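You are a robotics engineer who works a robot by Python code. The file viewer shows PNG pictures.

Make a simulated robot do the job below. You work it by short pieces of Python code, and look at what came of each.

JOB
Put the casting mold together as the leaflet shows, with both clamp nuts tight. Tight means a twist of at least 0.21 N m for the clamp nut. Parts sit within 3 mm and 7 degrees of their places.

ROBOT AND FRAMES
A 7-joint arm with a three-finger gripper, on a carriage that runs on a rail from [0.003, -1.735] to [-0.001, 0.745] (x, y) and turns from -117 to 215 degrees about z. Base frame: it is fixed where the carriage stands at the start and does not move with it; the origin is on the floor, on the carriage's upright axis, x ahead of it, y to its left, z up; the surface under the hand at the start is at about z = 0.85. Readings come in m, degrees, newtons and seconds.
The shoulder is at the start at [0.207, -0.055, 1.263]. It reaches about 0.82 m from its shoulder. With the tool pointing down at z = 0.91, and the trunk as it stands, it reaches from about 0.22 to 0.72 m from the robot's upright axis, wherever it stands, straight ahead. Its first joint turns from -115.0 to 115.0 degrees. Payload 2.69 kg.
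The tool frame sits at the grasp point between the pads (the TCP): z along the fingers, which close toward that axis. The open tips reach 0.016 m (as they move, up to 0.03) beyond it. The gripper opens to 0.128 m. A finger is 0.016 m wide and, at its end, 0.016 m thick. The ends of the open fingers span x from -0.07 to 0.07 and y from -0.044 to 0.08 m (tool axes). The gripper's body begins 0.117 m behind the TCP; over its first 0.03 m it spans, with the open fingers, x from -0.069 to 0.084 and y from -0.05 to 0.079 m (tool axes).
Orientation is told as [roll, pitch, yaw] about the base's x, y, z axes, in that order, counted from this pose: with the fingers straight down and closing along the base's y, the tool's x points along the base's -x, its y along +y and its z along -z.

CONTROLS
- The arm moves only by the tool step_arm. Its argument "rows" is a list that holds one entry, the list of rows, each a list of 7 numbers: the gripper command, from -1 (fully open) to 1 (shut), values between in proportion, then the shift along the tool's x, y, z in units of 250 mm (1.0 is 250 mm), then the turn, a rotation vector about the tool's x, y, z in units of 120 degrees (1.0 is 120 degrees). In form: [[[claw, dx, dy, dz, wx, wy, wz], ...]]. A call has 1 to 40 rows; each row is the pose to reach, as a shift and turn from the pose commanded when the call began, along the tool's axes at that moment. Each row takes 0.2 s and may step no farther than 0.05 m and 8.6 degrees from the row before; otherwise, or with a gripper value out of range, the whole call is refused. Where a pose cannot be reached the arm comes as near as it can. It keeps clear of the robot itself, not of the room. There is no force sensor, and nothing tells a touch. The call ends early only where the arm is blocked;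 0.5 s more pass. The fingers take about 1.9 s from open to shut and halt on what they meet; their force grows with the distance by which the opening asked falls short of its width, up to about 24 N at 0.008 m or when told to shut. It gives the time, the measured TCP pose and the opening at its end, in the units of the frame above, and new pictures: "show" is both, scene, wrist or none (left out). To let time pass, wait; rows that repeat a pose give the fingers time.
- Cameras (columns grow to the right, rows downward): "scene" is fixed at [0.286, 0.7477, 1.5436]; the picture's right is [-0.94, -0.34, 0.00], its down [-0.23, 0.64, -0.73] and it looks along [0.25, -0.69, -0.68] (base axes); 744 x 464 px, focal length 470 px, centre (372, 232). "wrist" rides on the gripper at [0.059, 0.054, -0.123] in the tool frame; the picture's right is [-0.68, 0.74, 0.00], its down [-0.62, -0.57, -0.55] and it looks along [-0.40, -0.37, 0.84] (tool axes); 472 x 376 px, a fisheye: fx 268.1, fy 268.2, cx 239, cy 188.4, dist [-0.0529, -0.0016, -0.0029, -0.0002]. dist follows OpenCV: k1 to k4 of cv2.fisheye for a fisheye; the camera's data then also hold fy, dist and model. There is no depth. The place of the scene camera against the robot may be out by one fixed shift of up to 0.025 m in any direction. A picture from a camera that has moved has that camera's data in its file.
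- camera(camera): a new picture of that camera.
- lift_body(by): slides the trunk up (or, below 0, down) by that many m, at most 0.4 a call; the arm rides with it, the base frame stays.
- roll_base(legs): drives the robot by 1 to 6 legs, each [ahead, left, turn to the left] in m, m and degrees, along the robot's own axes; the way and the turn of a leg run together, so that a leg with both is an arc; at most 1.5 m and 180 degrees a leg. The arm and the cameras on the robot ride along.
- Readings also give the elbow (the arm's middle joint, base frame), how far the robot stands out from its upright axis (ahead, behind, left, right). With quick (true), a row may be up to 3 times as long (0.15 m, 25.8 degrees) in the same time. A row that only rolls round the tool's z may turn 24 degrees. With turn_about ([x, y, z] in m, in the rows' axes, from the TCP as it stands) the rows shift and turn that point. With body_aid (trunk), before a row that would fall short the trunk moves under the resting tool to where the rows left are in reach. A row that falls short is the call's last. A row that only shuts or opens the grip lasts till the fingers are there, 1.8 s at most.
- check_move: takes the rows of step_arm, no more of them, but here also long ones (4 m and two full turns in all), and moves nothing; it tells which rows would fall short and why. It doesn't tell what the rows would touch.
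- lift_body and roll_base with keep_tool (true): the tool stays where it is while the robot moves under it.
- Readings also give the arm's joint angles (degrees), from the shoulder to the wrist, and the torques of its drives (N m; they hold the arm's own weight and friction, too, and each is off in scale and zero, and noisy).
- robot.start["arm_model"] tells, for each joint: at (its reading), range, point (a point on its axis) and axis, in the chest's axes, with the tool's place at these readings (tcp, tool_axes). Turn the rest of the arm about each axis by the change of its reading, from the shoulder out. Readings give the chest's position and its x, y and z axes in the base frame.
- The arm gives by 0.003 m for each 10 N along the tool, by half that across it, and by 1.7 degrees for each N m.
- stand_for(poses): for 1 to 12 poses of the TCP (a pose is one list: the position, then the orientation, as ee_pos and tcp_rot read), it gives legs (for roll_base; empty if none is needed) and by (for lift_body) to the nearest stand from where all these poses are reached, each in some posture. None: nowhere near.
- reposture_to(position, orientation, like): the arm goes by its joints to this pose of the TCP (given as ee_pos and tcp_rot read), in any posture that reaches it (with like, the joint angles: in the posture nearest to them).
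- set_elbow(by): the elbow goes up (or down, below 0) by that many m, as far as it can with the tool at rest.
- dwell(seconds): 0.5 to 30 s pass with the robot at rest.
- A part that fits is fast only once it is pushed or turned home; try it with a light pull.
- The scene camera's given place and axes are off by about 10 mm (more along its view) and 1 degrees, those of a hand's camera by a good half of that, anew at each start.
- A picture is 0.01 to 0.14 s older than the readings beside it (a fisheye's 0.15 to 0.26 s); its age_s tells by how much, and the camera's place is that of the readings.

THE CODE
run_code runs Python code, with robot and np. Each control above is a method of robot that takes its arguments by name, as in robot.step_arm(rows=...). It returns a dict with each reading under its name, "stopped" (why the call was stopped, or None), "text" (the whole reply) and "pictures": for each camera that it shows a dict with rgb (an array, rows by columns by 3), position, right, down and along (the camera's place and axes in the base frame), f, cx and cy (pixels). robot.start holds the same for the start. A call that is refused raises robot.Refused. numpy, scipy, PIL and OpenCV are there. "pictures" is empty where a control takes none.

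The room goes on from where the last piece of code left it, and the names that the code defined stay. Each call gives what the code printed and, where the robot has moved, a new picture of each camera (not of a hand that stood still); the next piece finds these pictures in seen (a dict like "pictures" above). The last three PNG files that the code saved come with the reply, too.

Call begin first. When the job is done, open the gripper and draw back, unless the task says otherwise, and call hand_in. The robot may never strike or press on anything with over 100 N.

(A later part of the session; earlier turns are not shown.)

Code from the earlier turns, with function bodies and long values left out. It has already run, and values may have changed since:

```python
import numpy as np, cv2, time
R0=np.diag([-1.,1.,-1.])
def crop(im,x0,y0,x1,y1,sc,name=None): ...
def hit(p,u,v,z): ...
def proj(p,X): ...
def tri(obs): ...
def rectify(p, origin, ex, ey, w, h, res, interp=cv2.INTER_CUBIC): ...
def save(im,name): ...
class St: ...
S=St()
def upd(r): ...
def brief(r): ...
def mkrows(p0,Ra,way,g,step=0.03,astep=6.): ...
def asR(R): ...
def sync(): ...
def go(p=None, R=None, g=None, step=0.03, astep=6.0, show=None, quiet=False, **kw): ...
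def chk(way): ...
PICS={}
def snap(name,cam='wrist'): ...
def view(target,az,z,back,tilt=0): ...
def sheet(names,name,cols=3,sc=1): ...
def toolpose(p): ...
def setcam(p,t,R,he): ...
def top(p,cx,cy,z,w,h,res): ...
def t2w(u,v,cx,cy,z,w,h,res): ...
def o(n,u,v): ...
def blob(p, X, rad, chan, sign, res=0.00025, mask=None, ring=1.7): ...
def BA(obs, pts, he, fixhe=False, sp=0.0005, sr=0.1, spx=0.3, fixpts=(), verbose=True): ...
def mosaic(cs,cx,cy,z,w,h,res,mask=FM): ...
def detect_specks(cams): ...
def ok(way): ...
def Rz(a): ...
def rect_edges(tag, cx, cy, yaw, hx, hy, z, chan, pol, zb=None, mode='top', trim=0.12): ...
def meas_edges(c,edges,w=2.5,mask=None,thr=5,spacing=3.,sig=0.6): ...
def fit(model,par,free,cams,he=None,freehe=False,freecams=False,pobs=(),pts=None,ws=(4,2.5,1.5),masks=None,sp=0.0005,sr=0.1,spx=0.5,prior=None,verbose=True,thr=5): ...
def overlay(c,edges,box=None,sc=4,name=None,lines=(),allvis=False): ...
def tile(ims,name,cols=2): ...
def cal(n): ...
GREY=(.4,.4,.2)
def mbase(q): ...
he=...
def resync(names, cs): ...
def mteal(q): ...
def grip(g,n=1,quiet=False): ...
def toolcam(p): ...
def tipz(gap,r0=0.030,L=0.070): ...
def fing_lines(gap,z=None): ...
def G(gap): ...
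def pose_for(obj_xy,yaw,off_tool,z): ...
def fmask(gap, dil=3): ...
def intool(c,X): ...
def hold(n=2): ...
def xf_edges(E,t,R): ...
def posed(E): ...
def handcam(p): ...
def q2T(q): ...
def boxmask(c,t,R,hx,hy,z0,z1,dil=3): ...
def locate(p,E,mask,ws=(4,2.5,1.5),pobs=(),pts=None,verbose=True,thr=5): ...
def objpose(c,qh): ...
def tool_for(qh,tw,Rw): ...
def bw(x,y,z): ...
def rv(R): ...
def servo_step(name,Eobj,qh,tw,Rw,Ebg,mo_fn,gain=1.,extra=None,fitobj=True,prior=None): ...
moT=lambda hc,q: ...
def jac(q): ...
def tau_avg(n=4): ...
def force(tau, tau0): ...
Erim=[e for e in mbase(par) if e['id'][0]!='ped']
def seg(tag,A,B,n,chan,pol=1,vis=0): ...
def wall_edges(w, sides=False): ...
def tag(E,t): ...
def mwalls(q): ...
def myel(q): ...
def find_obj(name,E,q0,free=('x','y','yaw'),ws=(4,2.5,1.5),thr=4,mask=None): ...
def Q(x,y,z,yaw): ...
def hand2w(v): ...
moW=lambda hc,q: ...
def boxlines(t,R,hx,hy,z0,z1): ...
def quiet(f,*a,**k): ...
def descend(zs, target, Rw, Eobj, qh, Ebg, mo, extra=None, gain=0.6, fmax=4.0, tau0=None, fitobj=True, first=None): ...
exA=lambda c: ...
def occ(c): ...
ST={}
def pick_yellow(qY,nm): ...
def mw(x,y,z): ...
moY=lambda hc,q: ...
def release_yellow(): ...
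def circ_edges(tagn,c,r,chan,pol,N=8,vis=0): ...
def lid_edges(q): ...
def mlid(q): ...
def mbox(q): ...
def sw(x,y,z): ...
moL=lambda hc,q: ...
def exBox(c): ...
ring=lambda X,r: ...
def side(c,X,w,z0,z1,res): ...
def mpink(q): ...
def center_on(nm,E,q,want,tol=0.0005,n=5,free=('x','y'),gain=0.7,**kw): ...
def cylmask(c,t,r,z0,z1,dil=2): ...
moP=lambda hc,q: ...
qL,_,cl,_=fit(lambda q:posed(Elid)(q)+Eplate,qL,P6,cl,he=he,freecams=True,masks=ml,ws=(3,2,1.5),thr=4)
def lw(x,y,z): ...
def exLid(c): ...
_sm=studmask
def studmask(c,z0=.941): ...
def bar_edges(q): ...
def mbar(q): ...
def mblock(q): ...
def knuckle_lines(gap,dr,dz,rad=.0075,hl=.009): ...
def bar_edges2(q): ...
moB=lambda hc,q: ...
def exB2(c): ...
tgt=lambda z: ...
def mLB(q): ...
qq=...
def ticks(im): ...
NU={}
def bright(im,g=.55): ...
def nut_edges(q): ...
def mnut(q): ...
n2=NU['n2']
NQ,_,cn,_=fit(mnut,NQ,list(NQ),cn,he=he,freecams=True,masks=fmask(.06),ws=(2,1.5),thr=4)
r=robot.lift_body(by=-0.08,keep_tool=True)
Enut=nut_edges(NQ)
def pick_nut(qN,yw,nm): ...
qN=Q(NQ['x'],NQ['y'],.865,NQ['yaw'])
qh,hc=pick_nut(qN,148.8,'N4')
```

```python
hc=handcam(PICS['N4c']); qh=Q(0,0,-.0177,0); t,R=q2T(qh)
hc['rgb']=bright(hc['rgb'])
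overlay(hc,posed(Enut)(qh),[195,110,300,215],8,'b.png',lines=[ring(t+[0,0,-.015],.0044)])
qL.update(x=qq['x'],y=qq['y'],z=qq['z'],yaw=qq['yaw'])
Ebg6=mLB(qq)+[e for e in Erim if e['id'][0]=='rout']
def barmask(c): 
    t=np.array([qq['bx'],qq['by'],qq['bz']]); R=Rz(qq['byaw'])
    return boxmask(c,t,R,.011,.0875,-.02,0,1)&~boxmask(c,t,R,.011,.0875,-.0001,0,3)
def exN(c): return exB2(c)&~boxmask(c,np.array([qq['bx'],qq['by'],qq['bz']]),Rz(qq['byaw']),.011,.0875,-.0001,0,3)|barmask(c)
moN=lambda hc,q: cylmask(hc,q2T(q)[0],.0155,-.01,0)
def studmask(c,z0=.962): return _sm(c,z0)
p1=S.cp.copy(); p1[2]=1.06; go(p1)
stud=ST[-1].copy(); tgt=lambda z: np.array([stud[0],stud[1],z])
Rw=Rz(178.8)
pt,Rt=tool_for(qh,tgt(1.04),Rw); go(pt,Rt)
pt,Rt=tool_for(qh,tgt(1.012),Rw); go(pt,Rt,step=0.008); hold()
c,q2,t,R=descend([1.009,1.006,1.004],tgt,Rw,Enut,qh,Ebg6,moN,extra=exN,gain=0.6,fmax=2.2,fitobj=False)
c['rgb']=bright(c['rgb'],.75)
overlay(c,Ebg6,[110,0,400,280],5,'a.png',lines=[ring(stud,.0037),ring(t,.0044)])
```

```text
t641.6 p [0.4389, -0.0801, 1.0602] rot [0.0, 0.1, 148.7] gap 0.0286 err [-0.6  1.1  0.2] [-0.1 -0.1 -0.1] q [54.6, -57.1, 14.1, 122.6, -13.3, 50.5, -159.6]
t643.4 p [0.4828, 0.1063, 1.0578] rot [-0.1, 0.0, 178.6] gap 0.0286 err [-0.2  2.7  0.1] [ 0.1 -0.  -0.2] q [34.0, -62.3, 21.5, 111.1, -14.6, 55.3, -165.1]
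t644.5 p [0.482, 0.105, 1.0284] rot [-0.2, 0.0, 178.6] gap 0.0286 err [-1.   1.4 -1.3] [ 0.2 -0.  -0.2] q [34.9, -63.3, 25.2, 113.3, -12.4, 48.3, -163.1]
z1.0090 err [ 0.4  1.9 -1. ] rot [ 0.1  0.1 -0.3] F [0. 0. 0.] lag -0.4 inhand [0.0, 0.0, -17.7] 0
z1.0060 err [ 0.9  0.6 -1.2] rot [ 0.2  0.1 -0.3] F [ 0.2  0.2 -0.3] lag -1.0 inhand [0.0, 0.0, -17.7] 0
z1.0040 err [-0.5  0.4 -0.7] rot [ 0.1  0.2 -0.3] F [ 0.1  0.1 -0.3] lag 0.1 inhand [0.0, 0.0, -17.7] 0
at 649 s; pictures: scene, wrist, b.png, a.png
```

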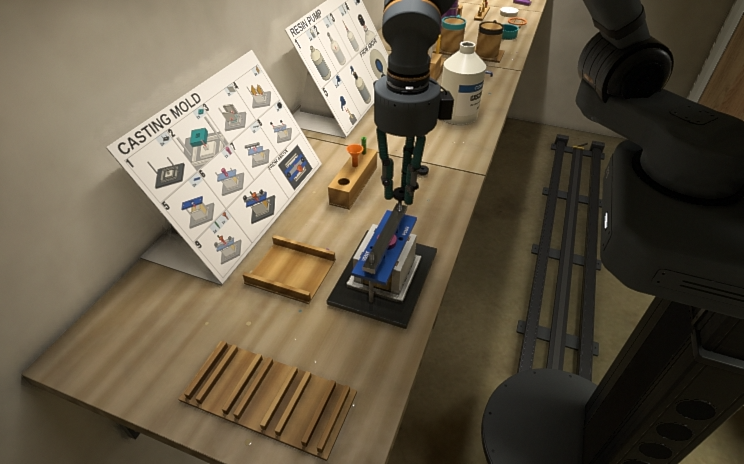

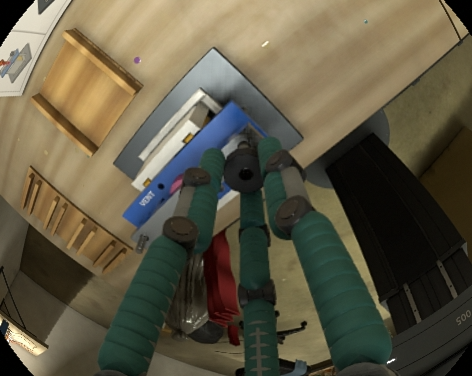

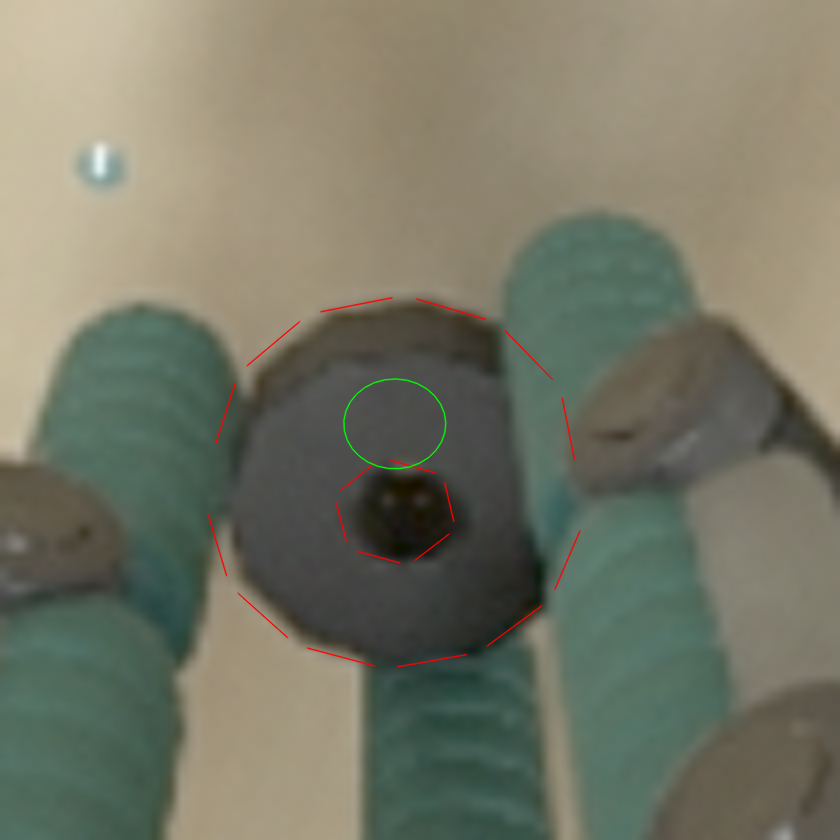

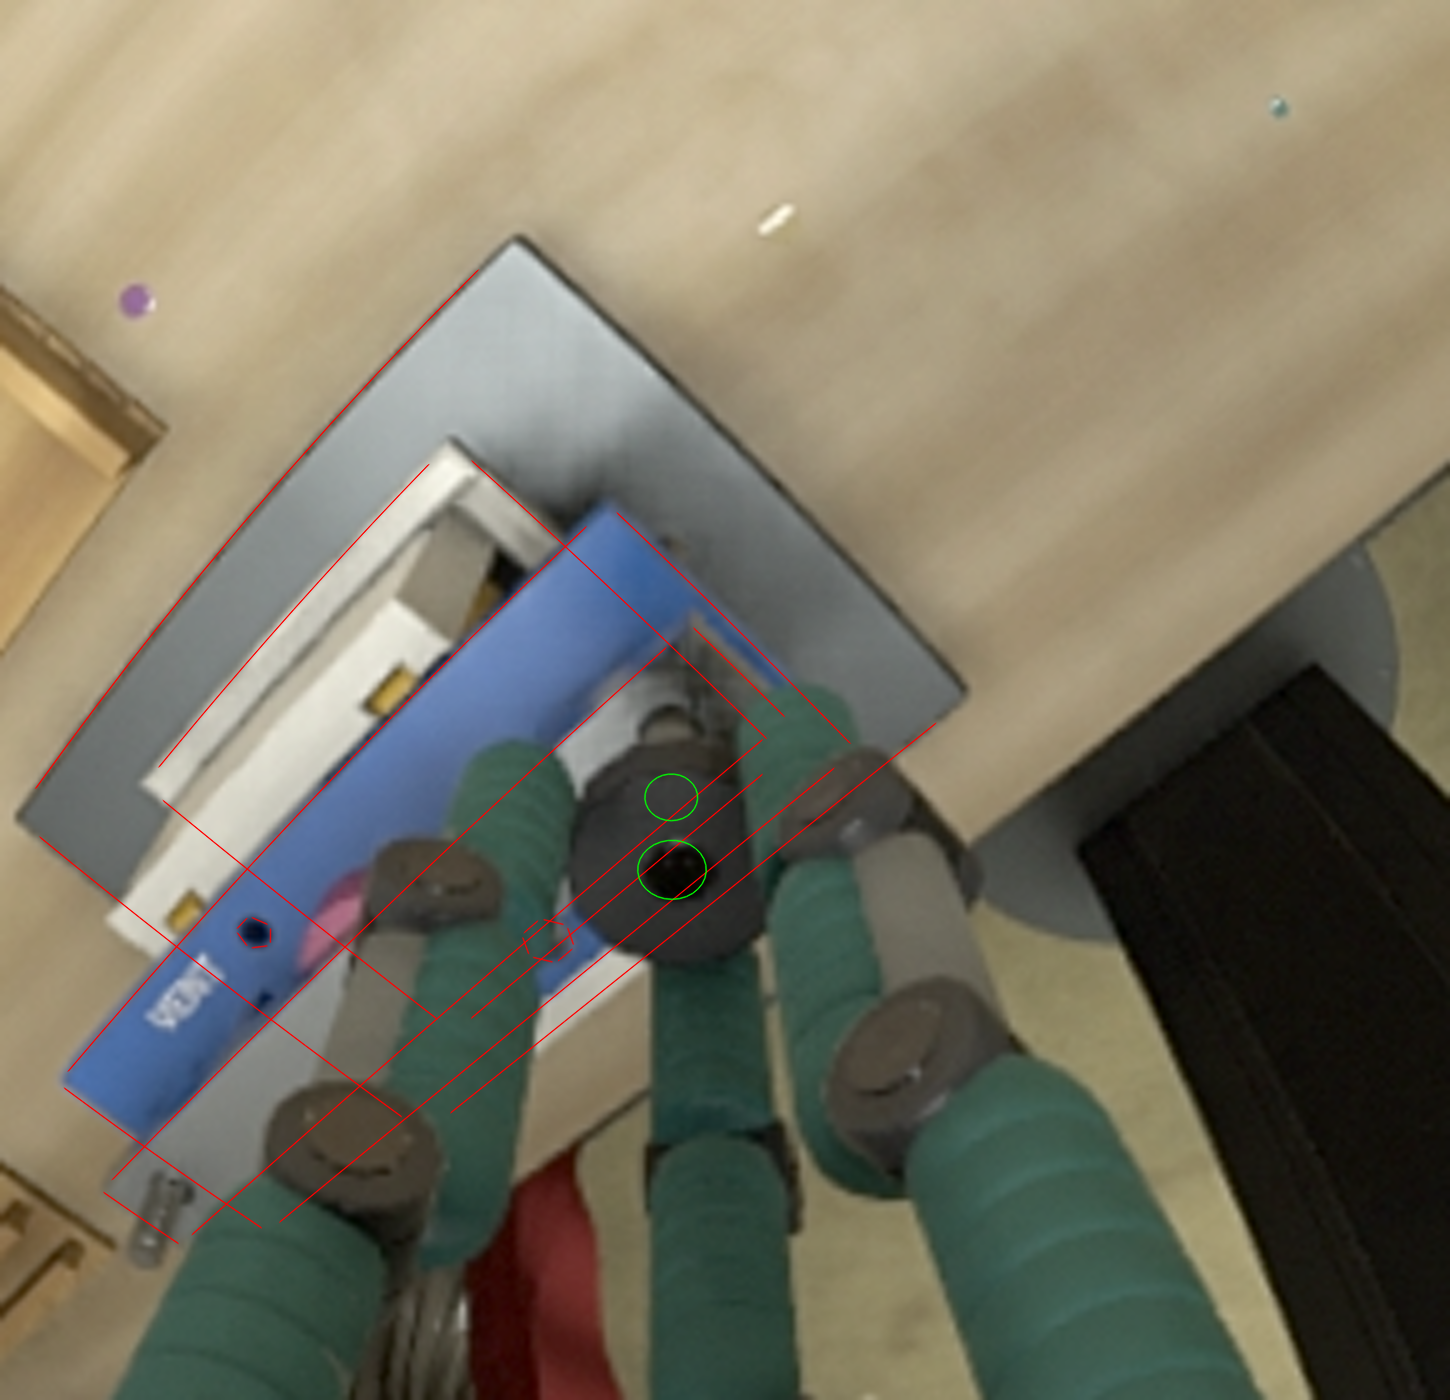

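```python
import inspect
import re, glob
src=''.join(open(f).read()+'\n' for f in sorted(glob.glob('lib*.py')))
p=snap('N0'); c=cal('N0')
t,R=objpose(c,qh)
print(t, ST)
u=proj(c,np.array([t]))[0]; print(u)
b=[int(u[0]-70),int(u[1]-60),int(u[0]+70),int(u[1]+80)]
crop(c['rgb'],*b,6,'n0.png')
print(descend.e, descend.dz, descend.tau0)
```

```text
[0.48161557 0.10397641 1.00364516] {1: array([0.48230229, 0.24722324, 0.9843    ]), -1: array([0.48302592, 0.10358239, 0.9843    ])}
[243.90036834 173.54076351]
[-0.00050049  0.00041679 -0.00074582] 0 [ -0.165  -0.955 -11.89   -4.74    0.065  -0.02   -0.115]
at 649 s; pictures: n0.png
```

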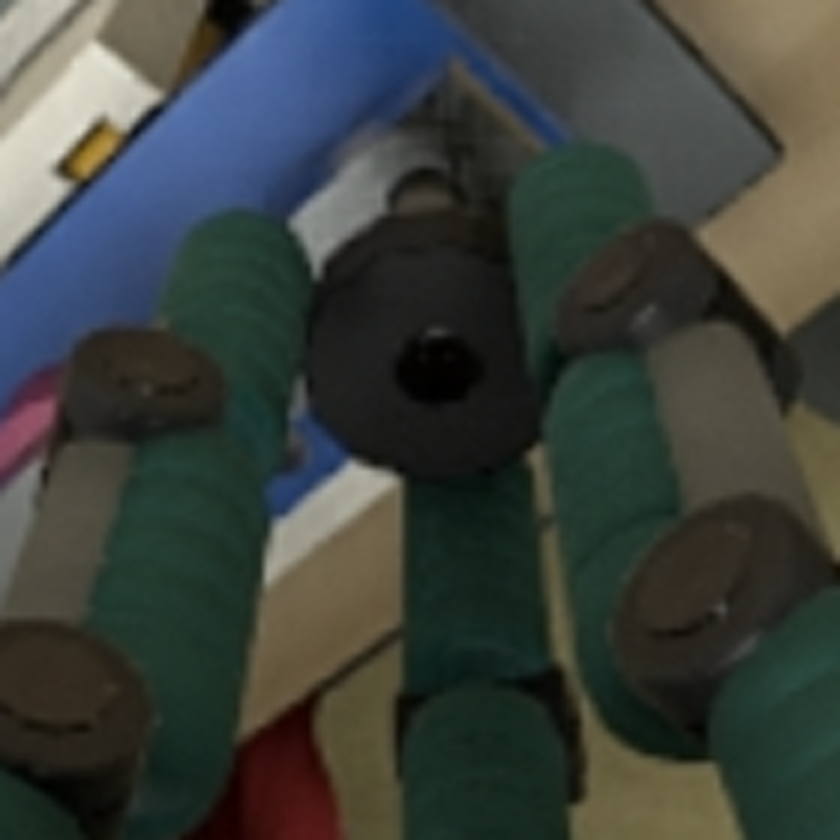

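```python
out=descend([1.002,1.0005,0.9995,0.9985,0.9975,0.9965],tgt,Rw,Enut,qh,Ebg6,moN,extra=exN,gain=0.6,fmax=2.2,fitobj=False,first=descend.e,tau0=descend.tau0)
print(S.p,S.cp)
c=out[0]; crop(c['rgb'],*b,6,'n0.png')
```

```text
z1.0020 err [-0.5  0.2 -1.7] rot [ 0.1  0.1 -0.3] F [ 0.1  0.2 -0.7] lag -1.0 inhand [0.0, 0.0, -17.7] 0
z1.0005 err [-0.2 -0.2 -1.1] rot [ 0.2  0.1 -0.3] F [ 0.3  0.3 -0.9] lag -0.9 inhand [0.0, 0.0, -17.7] 0
z0.9995 err [ 0.7  0.6 -1.1] rot [ 0.1  0.1 -0.3] F [ 0.3  0.4 -0.4] lag 0.4 inhand [0.0, 0.0, -17.7] 0
z0.9985 err [ 0.8 -0.2 -0.9] rot [ 0.2  0.1 -0.3] F [ 0.1  1.4 -0.3] lag -0.8 inhand [0.0, 0.0, -17.7] 0
z0.9975 err [ 0.  -0.2  0.2] rot [ 0.2  0.1 -0.3] F [ 0.3  1.  -0.5] lag 1.2 inhand [0.0, 0.0, -17.7] 0
z0.9965 err [ 0.3  0.3 -1. ] rot [ 0.2  0.1 -0.3] F [ 1.1  2.3 -0.1] lag -1.0 inhand [0.0, 0.0, -17.7] 0
[0.4826 0.1029 1.0132] [0.48201709 0.10162821 1.0142    ]
at 655 s; pictures: scene, wrist, n0.png
```

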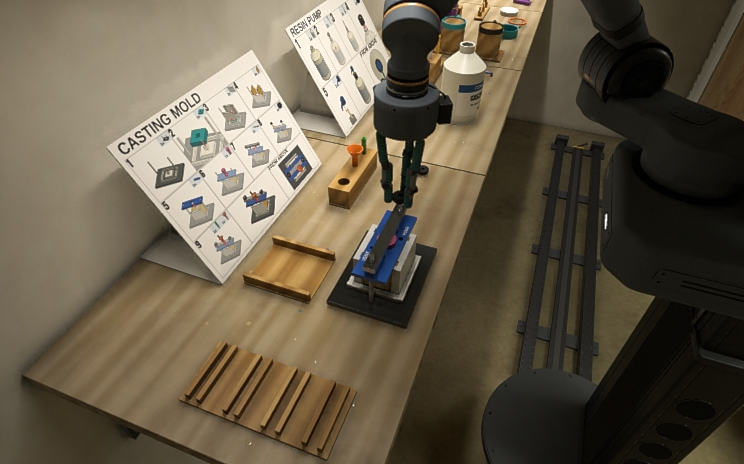

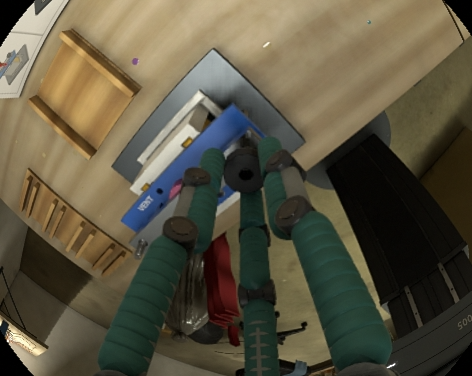

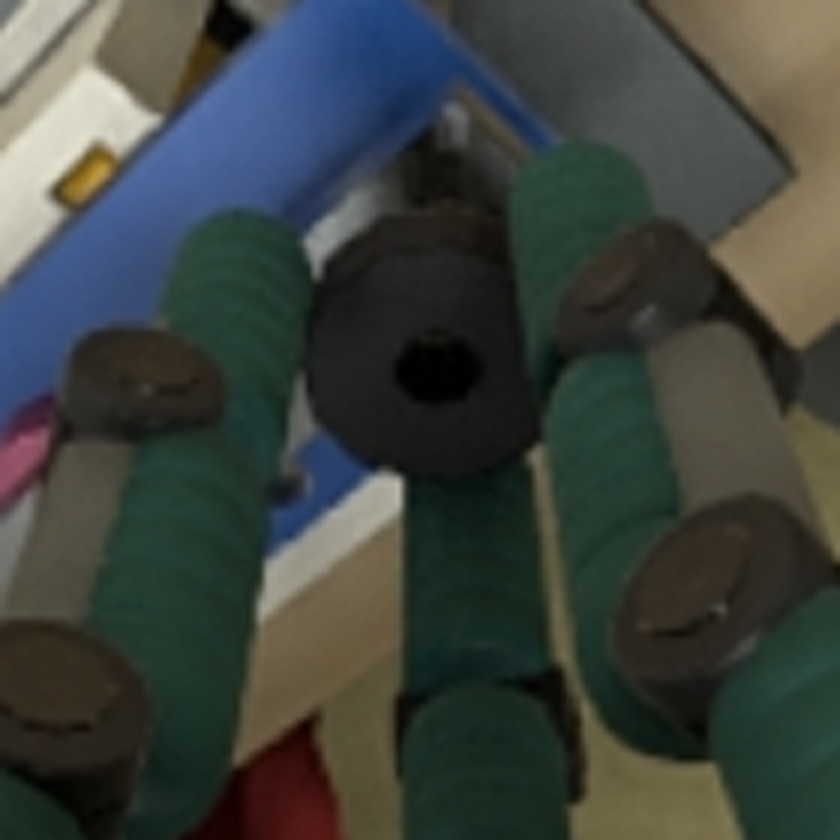

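```python
tauN=descend.tau0.copy()
def fdesc(zs,tau0,fmax=2.0,k=0.00018,dead=0.8,step=0.003):
    F=force(tau_avg(2),tau0)
    for z in zs:
        p1=S.cp.copy(); f=F[:2]
        if np.linalg.norm(f)>dead: p1[:2]+=np.clip(f*k,-.0006,.0006)
        p1[2]=z
        r=go(p1,step=step,quiet=True); tau=tau_avg(2); F=force(tau,tau0)
        print('cz %.4f'%z,'p',S.p,'lag',((S.p-S.cp)*1e3).round(1),'F',F[:3].round(1),'t7 %.2f'%tau[6],'gap',S.gap)
        if r['stopped'] or F[2]>fmax or np.hypot(F[0],F[1])>6: print('contact'); return True
    return False
fdesc(np.arange(1.0132,1.003,-0.001),tauN)
snap('N1'); crop(PICS['N1']['rgb'],*b,6,'n0.png')
```

```text
cz 1.0132 p [0.4835 0.1034 1.0128] lag [ 1.3  1.4 -0.4] F [ 0.6  0.9 -0.1] t7 -0.10 gap 0.0286
cz 1.0122 p [0.4835 0.1034 1.0128] lag [1.2 1.2 0.6] F [ 0.5  0.7 -0.6] t7 -0.11 gap 0.0286
cz 1.0112 p [0.4829 0.1017 1.0109] lag [ 0.5 -0.6 -0.3] F [ 0.6  0.5 -0.6] t7 -0.12 gap 0.0286
cz 1.0102 p [0.4833 0.1031 1.0098] lag [ 0.9  0.8 -0.4] F [ 0.3  0.5 -0.7] t7 -0.11 gap 0.0286
cz 1.0092 p [0.4838 0.1039 1.0093] lag [1.4 1.6 0.1] F [ 0.1  1.  -0.7] t7 -0.07 gap 0.0286
cz 1.0082 p [0.4822 0.1033 1.0079] lag [-0.2  0.8 -0.3] F [ 0.6  0.6 -0.4] t7 -0.12 gap 0.0286
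cz 1.0072 p [0.4833 0.1027 1.0065] lag [ 0.9  0.2 -0.7] F [ 0.4  0.6 -0.6] t7 -0.11 gap 0.0286
cz 1.0062 p [0.4831 0.1029 1.0064] lag [0.7 0.4 0.2] F [ 0.5  0.5 -0.1] t7 -0.10 gap 0.0286
cz 1.0052 p [0.4827 0.1032 1.0045] lag [ 0.3  0.7 -0.7] F [ 0.5  0.5 -0.5] t7 -0.12 gap 0.0286
cz 1.0042 p [0.4838 0.1043 1.0033] lag [ 1.4  1.8 -0.9] F [ 0.6  0.5 -0.4] t7 -0.09 gap 0.0286
cz 1.0032 p [0.4836 0.1044 1.002 ] lag [ 1.2  1.9 -1.2] F [ 2.1  2.1 -0.3] t7 -0.08 gap 0.0286
at 668 s; pictures: scene, wrist, n0.png
```

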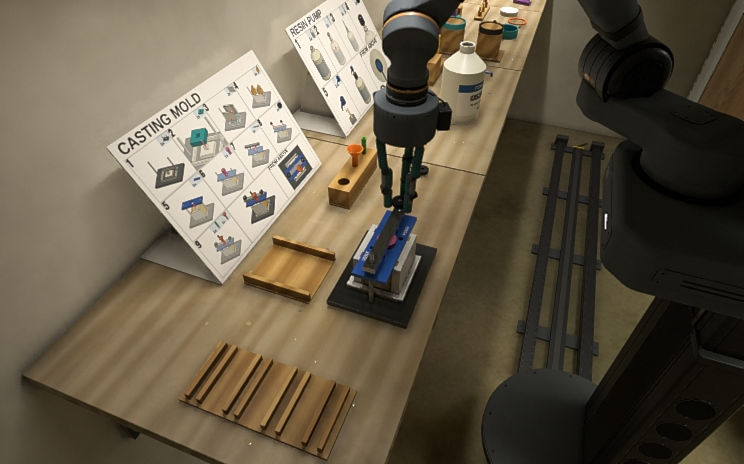

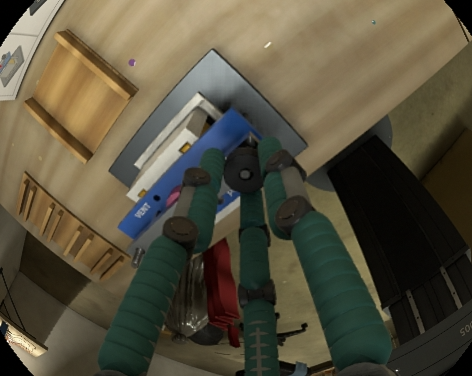

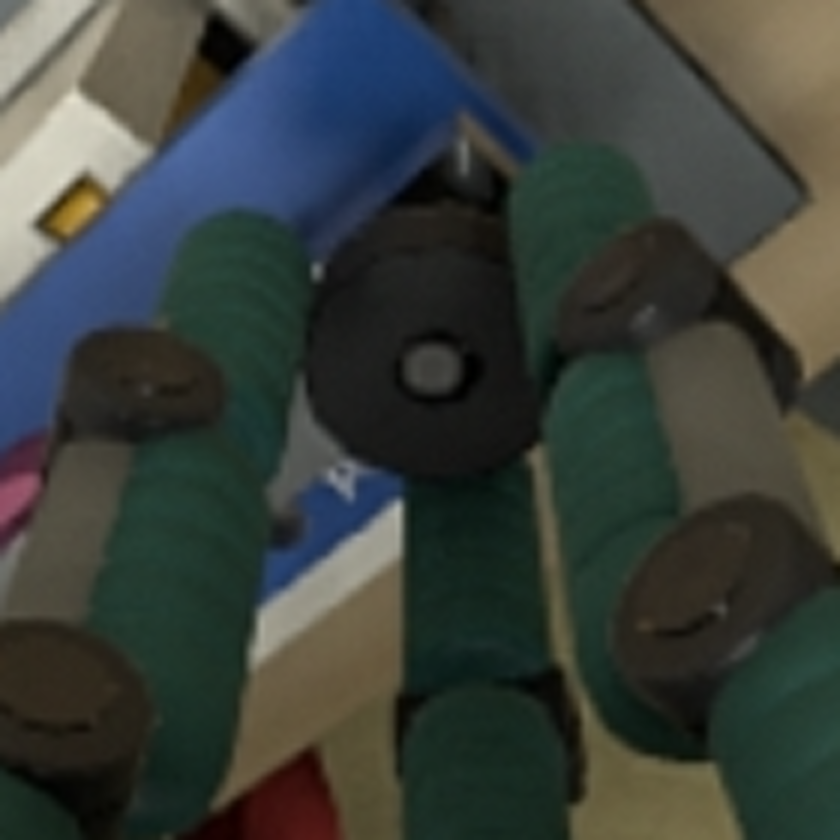

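```python
fdesc(np.arange(1.0026,0.9935,-0.0008),tauN,fmax=1.8)
snap('N2'); crop(PICS['N2']['rgb'],*b,6,'n0.png')
```

```text
cz 1.0026 p [0.4836 0.1045 1.0019] lag [ 0.8  1.6 -0.7] F [1.1 0.9 0.2] t7 -0.09 gap 0.0286
cz 1.0018 p [0.4834 0.1038 1.0005] lag [ 0.4  0.7 -1.3] F [ 1.3  0.9 -0.8] t7 -0.13 gap 0.0286
cz 1.0010 p [0.4834 0.1038 1.0005] lag [ 0.1  0.6 -0.5] F [ 0.8  0.6 -0.3] t7 -0.12 gap 0.0286
cz 1.0002 p [0.4834 0.1038 1.0005] lag [-0.   0.4  0.3] F [ 1.6 -1.4  2.3] t7 -0.10 gap 0.0286
contact
at 673 s; pictures: scene, wrist, n0.png
```

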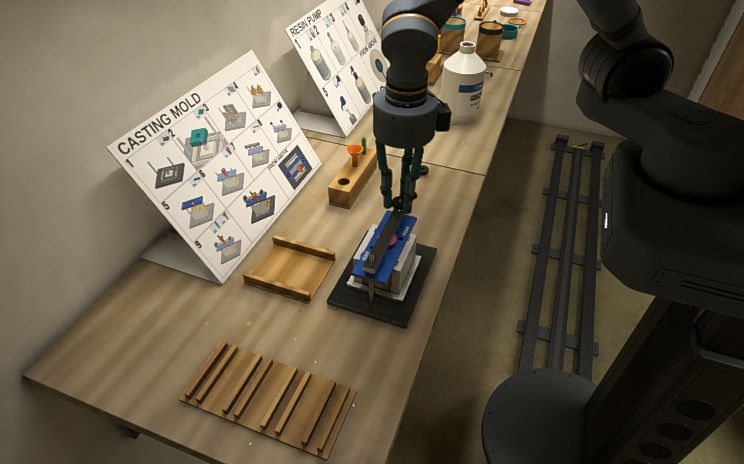

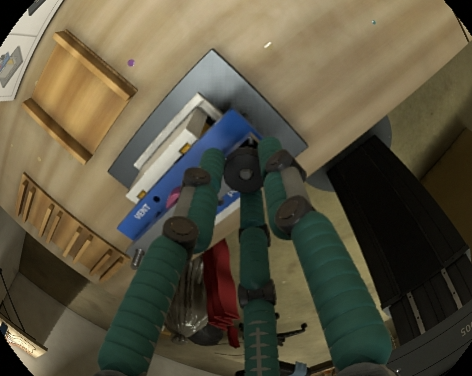

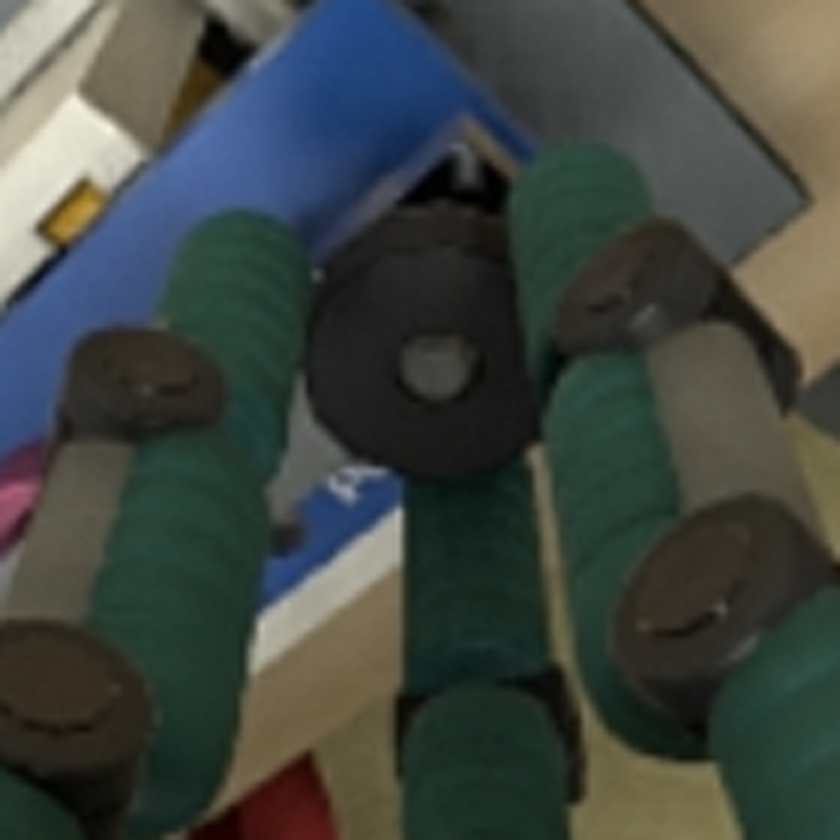

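```python
def cyaw():
    W=S.cR@R0.T; return np.degrees(np.arctan2(W[1,0],W[0,0]))
def myaw():
    W=S.R@R0.T; return np.degrees(np.arctan2(W[1,0],W[0,0]))
TL=[]
def turn(n,da,tau0,pitch=0.00125,fz=1.5,tmax=0.15,k=0.00012,dead=1.0,kz=0.00012,qmax=165,navg=2):
    F=force(tau_avg(1),tau0)
    for i in range(n):
        if S.q[6]+da>qmax: print('q7 limit'); return 'lim'
        p1=S.cp.copy(); f=F[:2]
        if np.linalg.norm(f)>dead: p1[:2]+=np.clip(f*k,-.0004,.0004)
        p1[2]+=-pitch*da/360+np.clip((F[2]-fz)*kz,-.0003,.0004)
        r=go(p1,Rz(-da)@S.cR,astep=8,quiet=True); tau=tau_avg(navg); F=force(tau,tau0)
        ye=(myaw()-cyaw()+180)%360-180
        TL.append((cyaw(),S.cp.copy(),S.p.copy(),tau,S.q.copy(),F))
        print('yaw %.1f'%cyaw(),'ye %.1f'%ye,'cp',(S.cp*1e3).round(1),'p',(S.p*1e3).round(1),'F',F[:3].round(1),'t7 %.2f'%tau[6],'gap',S.gap,'q7',S.q[6],'q3',S.q[2])
        if r['stopped'] or abs(F[2])>8 or np.hypot(F[0],F[1])>7: print('force'); return 'force'
        if abs(tau[6]-tau0[6])>tmax: print('torque'); return 'torque'
turn(8,10,tauN,tmax=0.25)
snap('N3'); crop(PICS['N3']['rgb'],*b,6,'n0.png')
```

```text
yaw 168.8 ye -0.2 cp [ 483.6  103.2 1000.2] p [ 483.4  103.8 1000.4] F [ 1.2 -2.1  2.6] t7 -0.06 gap 0.0286 q7 -150.7 q3 29.7
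yaw 158.8 ye -0.1 cp [ 483.7  102.9 1000.3] p [ 483.5  103.7 1000.4] F [-1.3 -1.1  2.3] t7 -0.08 gap 0.0286 q7 -140.9 q3 29.7
yaw 148.8 ye -0.1 cp [ 483.6  102.8 1000.4] p [ 483.5  103.6 1000.4] F [-1.8 -0.9  2.6] t7 -0.11 gap 0.0286 q7 -131.0 q3 29.6
yaw 138.8 ye 0.0 cp [ 483.4  102.7 1000.5] p [ 483.5  103.5 1000.3] F [ 0.6  0.4 -0.3] t7 -0.12 gap 0.0286 q7 -120.9 q3 29.3
yaw 128.8 ye 0.0 cp [ 483.4  102.7 1000.2] p [ 483.5  103.4 1000.3] F [-1.4 -0.5  2.7] t7 -0.10 gap 0.0286 q7 -110.7 q3 29.3
yaw 118.8 ye 0.2 cp [ 483.2  102.6 1000.4] p [ 483.4  103.3 1000.3] F [ 0.3 -0.6  2.7] t7 -0.11 gap 0.0286 q7 -100.9 q3 29.1
yaw 108.8 ye -0.1 cp [ 483.2  102.6 1000.5] p [ 482.2  102.2 1000.3] F [ 0.  -0.8  2.9] t7 -0.09 gap 0.0286 q7 -90.7 q3 28.9
yaw 98.8 ye 0.0 cp [ 483.2  102.6 1000.6] p [ 482.2  102.1 1000.2] F [-0.2 -0.2  3. ] t7 -0.08 gap 0.0286 q7 -80.9 q3 28.8
at 684 s; pictures: scene, wrist, n0.png
```

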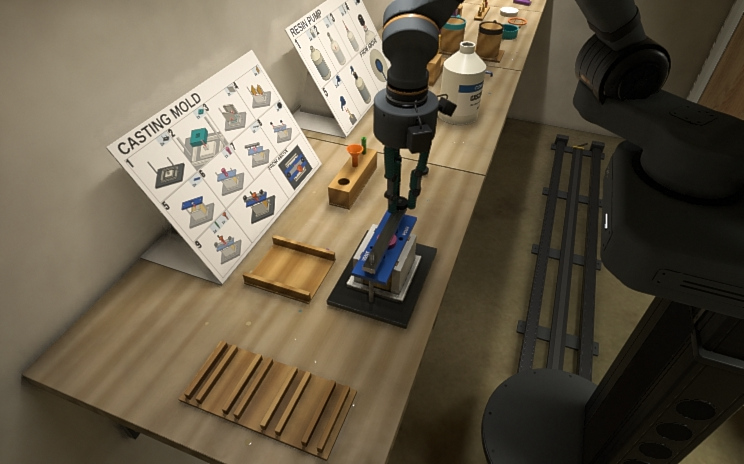

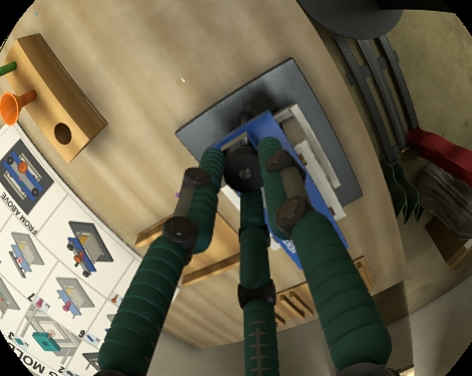

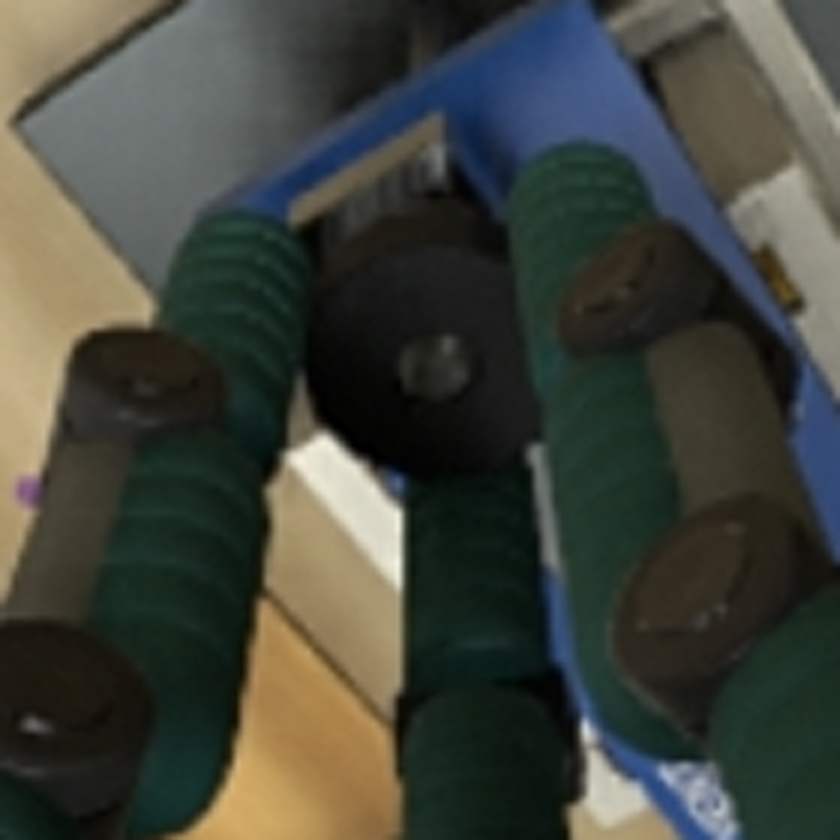

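```python
turn(16,15,tauN,fz=3.,tmax=0.16)
snap('N4'); crop(PICS['N4']['rgb'],*b,6,'n0.png')
```

```text
yaw 83.8 ye -0.1 cp [ 483.2  102.6 1000.6] p [ 482.1  102.  1000.2] F [ 0.3 -0.3  3.2] t7 -0.07 gap 0.0286 q7 -65.5 q3 30.0
yaw 68.8 ye 0.0 cp [ 483.2  102.6 1000.5] p [ 481.9  101.9 1000.1] F [ 0.8 -0.8  2.3] t7 -0.10 gap 0.0286 q7 -50.4 q3 29.9
yaw 53.8 ye -0.2 cp [ 483.3  102.5 1000.4] p [ 481.8  101.9 1000. ] F [-0.4 -2.4  3.7] t7 -0.11 gap 0.0286 q7 -35.3 q3 29.7
yaw 38.8 ye -0.2 cp [ 483.2  102.2 1000.4] p [ 481.7  101.8 1000. ] F [-1.2 -0.6  3. ] t7 -0.07 gap 0.0286 q7 -20.7 q3 29.6
yaw 23.8 ye -0.2 cp [ 483.1  102.2 1000.4] p [ 483.   102.8 1000.5] F [-1.5 -0.7  3.3] t7 -0.06 gap 0.0286 q7 -5.8 q3 29.4
yaw 8.8 ye 0.0 cp [ 482.9  102.1 1000.4] p [ 482.8  102.8 1000.5] F [0.  0.2 2.9] t7 -0.11 gap 0.0286 q7 9.1 q3 29.0
yaw -6.2 ye -0.1 cp [ 482.9  102.1 1000.3] p [ 482.7  102.9 1000.4] F [-0.9 -0.8  3.6] t7 -0.07 gap 0.0286 q7 24.0 q3 28.9
yaw -21.2 ye -0.2 cp [ 482.8  102.  1000.3] p [ 482.6  103.  1000.4] F [-1.6  1.3  3.8] t7 -0.11 gap 0.0286 q7 38.8 q3 28.7
yaw -36.2 ye 0.1 cp [ 482.6  102.1 1000.4] p [ 482.6  103.2 1000.3] F [-1.1 -0.8  4. ] t7 -0.06 gap 0.0286 q7 53.4 q3 28.4
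yaw -51.2 ye -0.1 cp [ 482.5  102.  1000.4] p [ 482.5  103.3 1000.3] F [-0.2  2.9  0.7] t7 -0.08 gap 0.0286 q7 68.8 q3 28.9
yaw -66.2 ye -0.2 cp [ 482.5  102.4 1000.1] p [482.3 104.4 999.3] F [0.7 0.6 3.6] t7 -0.06 gap 0.0286 q7 83.9 q3 28.7
yaw -81.2 ye 0.1 cp [ 482.5  102.4 1000.1] p [482.4 104.5 999.3] F [0.7 0.7 0.5] t7 -0.15 gap 0.0286 q7 98.5 q3 28.4
yaw -96.2 ye 0.1 cp [482.5 102.4 999.8] p [482.5 104.6 999.2] F [0.5 0.5 0.9] t7 -0.15 gap 0.0286 q7 113.4 q3 28.1
yaw -111.2 ye -0.2 cp [482.5 102.4 999.5] p [482.6 104.7 999.2] F [-0.   2.4  4. ] t7 -0.10 gap 0.0286 q7 128.4 q3 27.9
yaw -126.2 ye -0.1 cp [482.5 102.7 999.5] p [482.7 104.8 999.1] F [ 0.4 -0.1  4. ] t7 -0.06 gap 0.0286 q7 143.3 q3 27.6
yaw -141.2 ye 0.0 cp [482.5 102.7 999.6] p [ 481.7  103.7 1000.3] F [0.4 0.6 4.4] t7 -0.08 gap 0.0286 q7 158.0 q3 27.3
at 706 s; pictures: scene, wrist, n0.png
```

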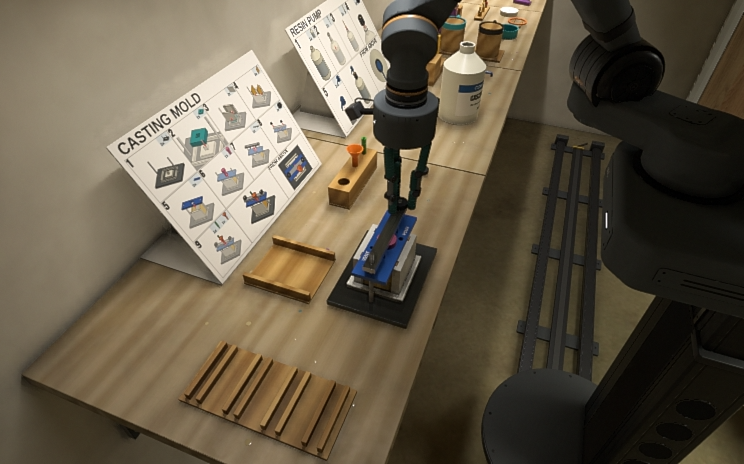

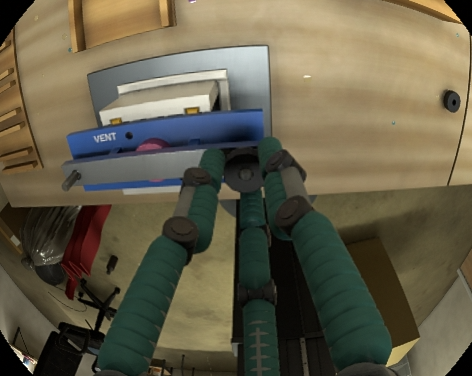

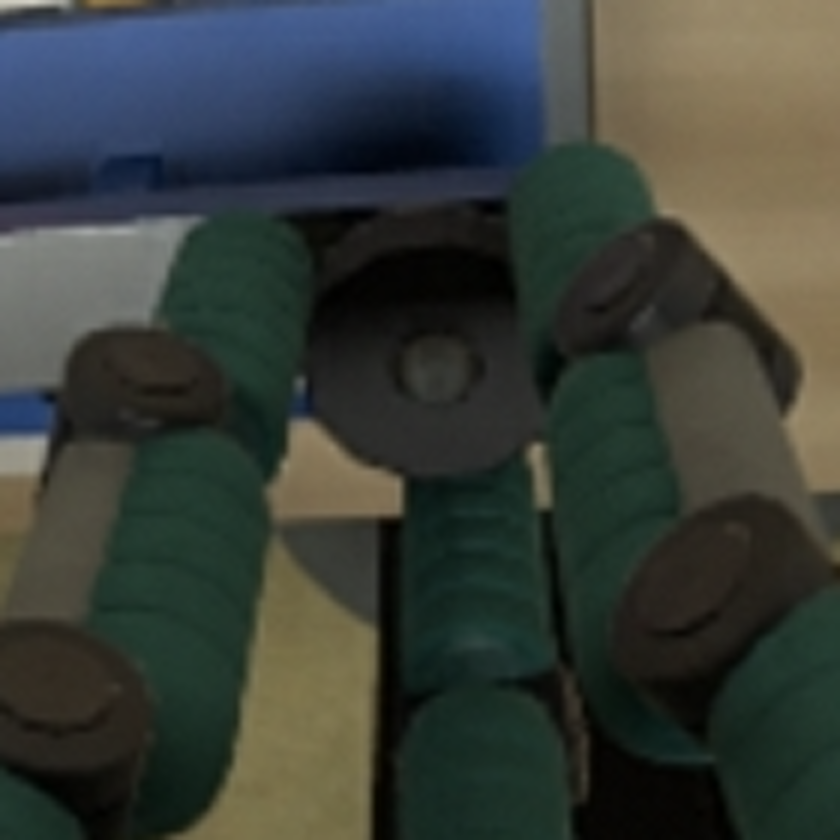

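```python
z0=S.cp[2]
for dz in (0.0006,0.0012,0.0018,0.0024,0.003):
    p1=S.cp.copy(); p1[2]=z0+dz; go(p1,quiet=True); tau=tau_avg(3); F=force(tau,tauN)
    print(dz,(S.p*1e3).round(1),F[:3].round(1),tau.round(2))
    if F[2]<-3.5: break
snap('N5'); 
tile([crop(PICS[n]['rgb'],215,145,275,200,8) for n in ('N1','N2','N3','N4','N5')],'n0.png',3)
```

```text
0.0006 [ 481.7  103.7 1000.3] [2.6 1.3 2.3] [  0.31  -0.99 -10.74  -3.05   0.1    0.61  -0.11]
0.0012 [ 481.7  103.7 1000.3] [0.7 0.5 1.6] [-2.000e-02 -1.040e+00 -1.146e+01 -4.040e+00  1.000e-02  9.000e-02
 -1.100e-01]
0.0018 [ 481.7  103.7 1000.3] [ 0.   0.3 -1.2] [  0.02  -0.91 -12.31  -4.85   0.02  -0.02  -0.14]
0.0024 [ 481.7  103.7 1000.3] [-0.6  0.3 -3.9] [ 2.000e-02 -8.500e-01 -1.357e+01 -5.540e+00 -1.000e-02 -2.500e-01
 -1.000e-01]
at 711 s; pictures: scene, wrist, n0.png
```

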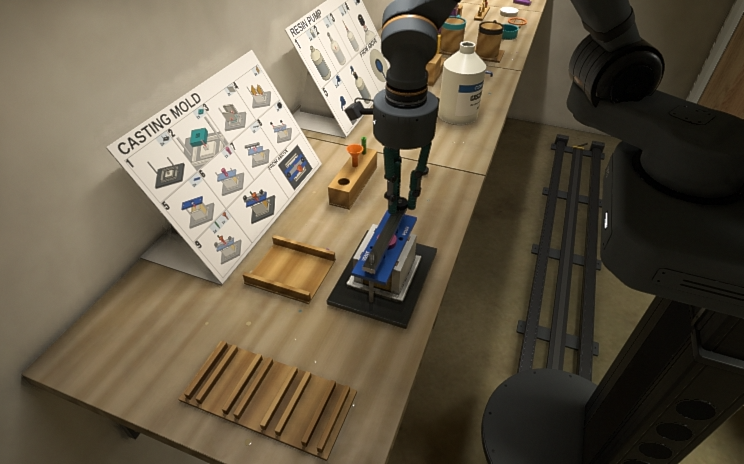

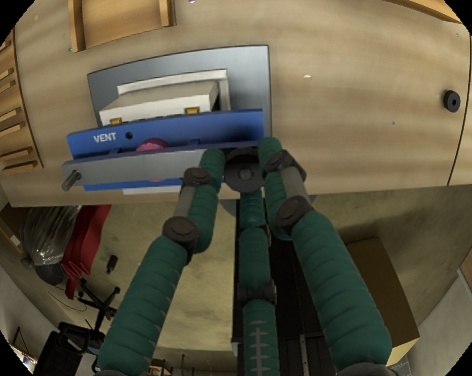

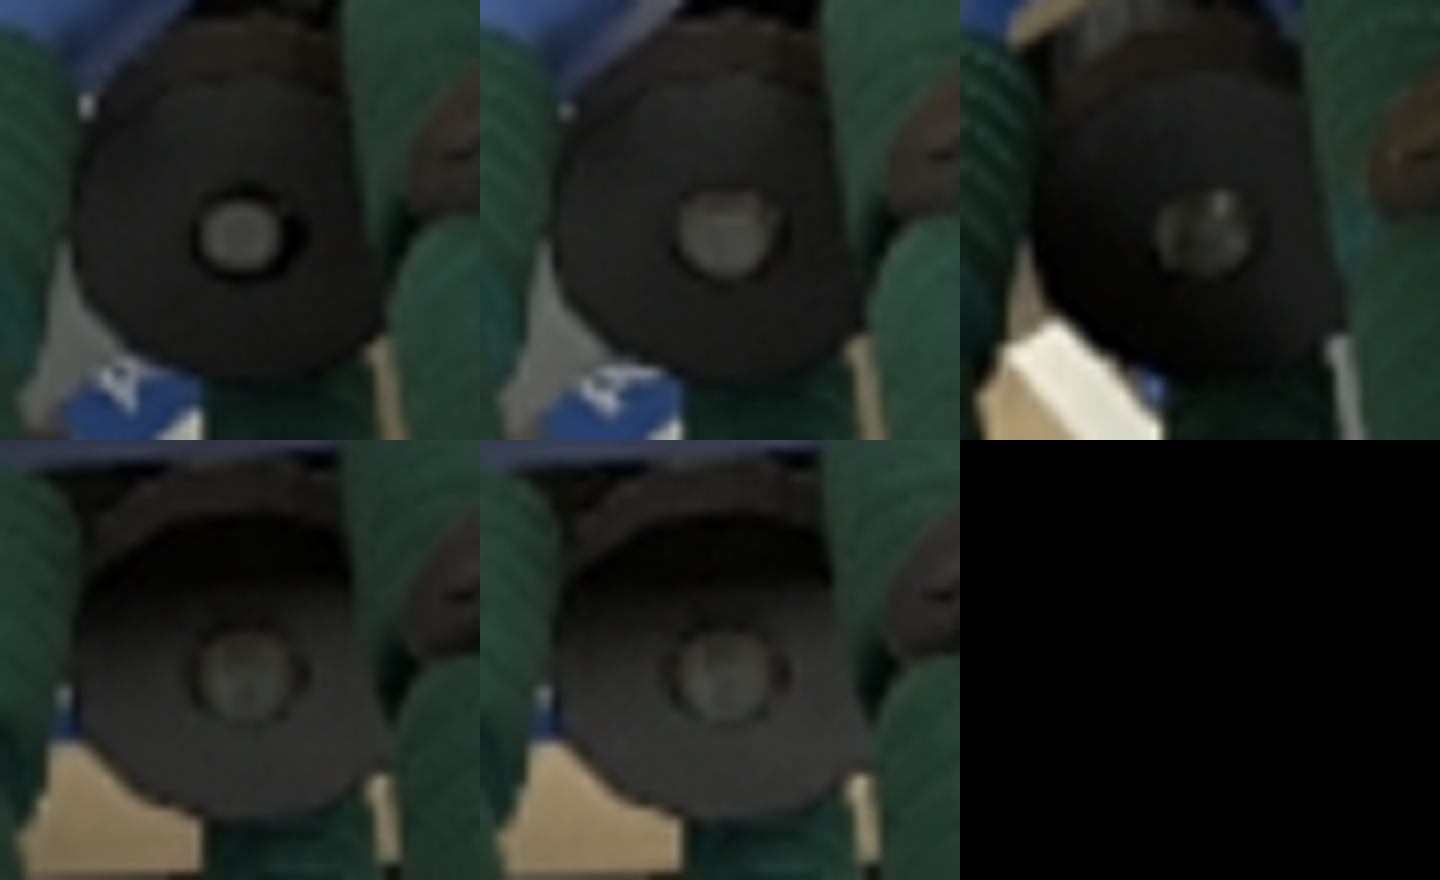

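```python
p1=S.cp.copy(); p1[2]=z0+0.0014; go(p1,quiet=True); print(force(tau_avg(2),tauN)[:3].round(1))
def rewind(a=300,opn=0.040):
    grip(G(0.031),quiet=True); grip(G(opn)); t_end=tau_avg(3); print('free end',t_end.round(2))
    n=int(np.ceil(a/100))
    for i in range(n): go(None,Rz(a/n)@S.cR,astep=8,quiet=(i<n-1))
    hold(2)
rewind()
tau0=tau_avg(4); print(tau0.round(2),tauN.round(2))
p=snap('N6'); c=locate(p,Ebg6,fmask(S.gap)|studmask(cal('N6'))|exN(cal('N6'))|cylmask(cal('N6'),[stud[0],stud[1],0],.017,.965,.986)) if False else cal('N6')
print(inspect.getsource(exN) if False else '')
crop(PICS['N6']['rgb'],*b,6,'n0.png')
```

```text
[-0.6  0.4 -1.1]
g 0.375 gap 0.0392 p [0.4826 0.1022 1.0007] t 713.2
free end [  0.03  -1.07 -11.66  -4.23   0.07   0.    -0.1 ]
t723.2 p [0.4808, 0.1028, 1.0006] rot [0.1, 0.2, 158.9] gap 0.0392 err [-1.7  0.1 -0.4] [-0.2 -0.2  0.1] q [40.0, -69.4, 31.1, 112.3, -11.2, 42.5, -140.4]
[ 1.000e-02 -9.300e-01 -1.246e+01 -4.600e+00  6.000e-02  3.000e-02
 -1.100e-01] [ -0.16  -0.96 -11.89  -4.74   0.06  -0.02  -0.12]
at 725 s; pictures: scene, wrist, n0.png
```

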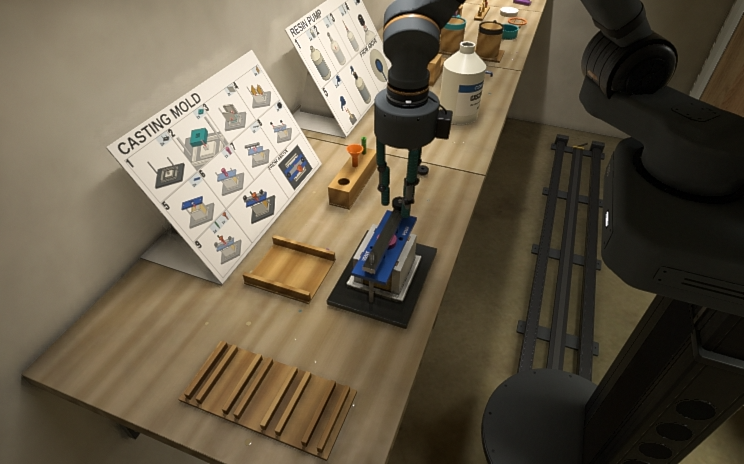

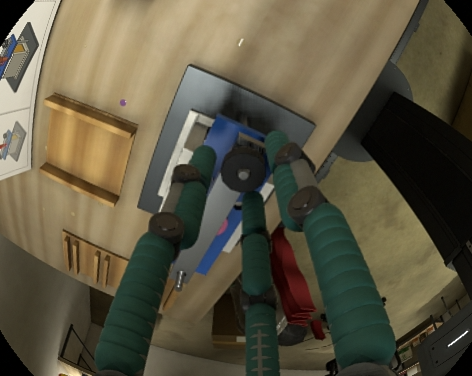

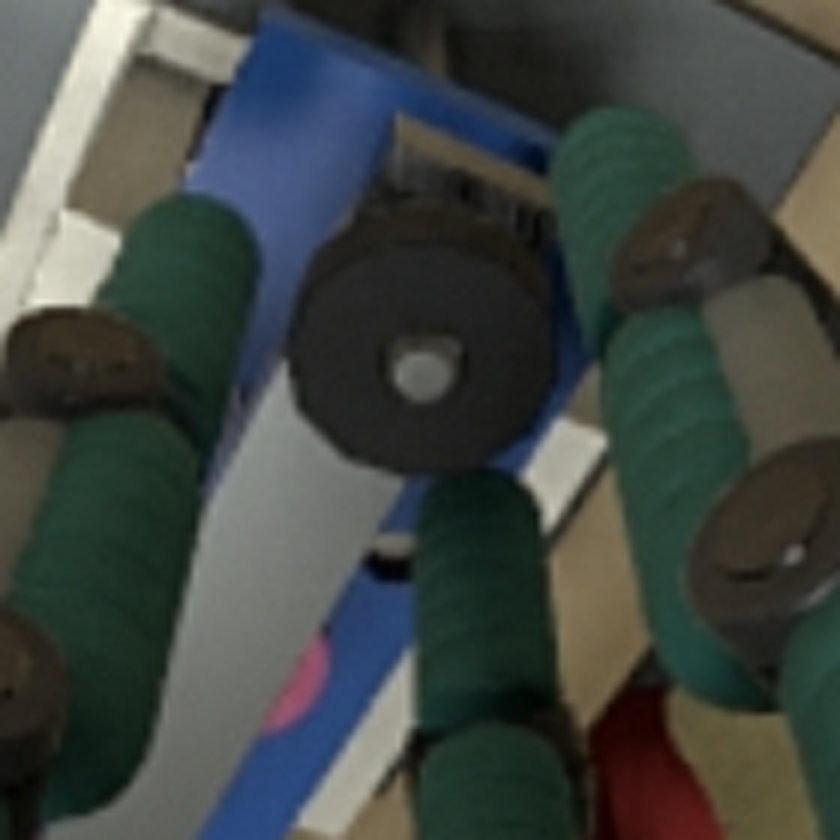

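```python
np.set_printoptions(suppress=True)
qN=Q(stud[0],stud[1],0.9825,cyaw())
c,qN,th=find_obj('N7',Enut,qN,free=('x','y','yaw'),ws=(4,2.5,1.5))
print(qN, th)
hc=handcam(PICS['N7']); qi=Q(th[0],th[1],th[2],0)
overlay(c,posed(Enut)(qN),b,6,'n0.png')
```

```text
edges 12 med px 0.25 x=481.49(0.18) y=103.97(0.17) yaw=151.13(3.63)
N7 in hand [ -0.3  -0.2 -18. ] rel yaw [-0.  -0.1 -7.6]
{'x': np.float64(0.48149195793404315), 'y': np.float64(0.10397040807215863), 'z': 0.9825, 'angx': 0, 'angy': 0, 'yaw': np.float64(151.13365363999944)} [-0.00028593 -0.00022147 -0.01798449]
at 725 s; pictures: n0.png
```

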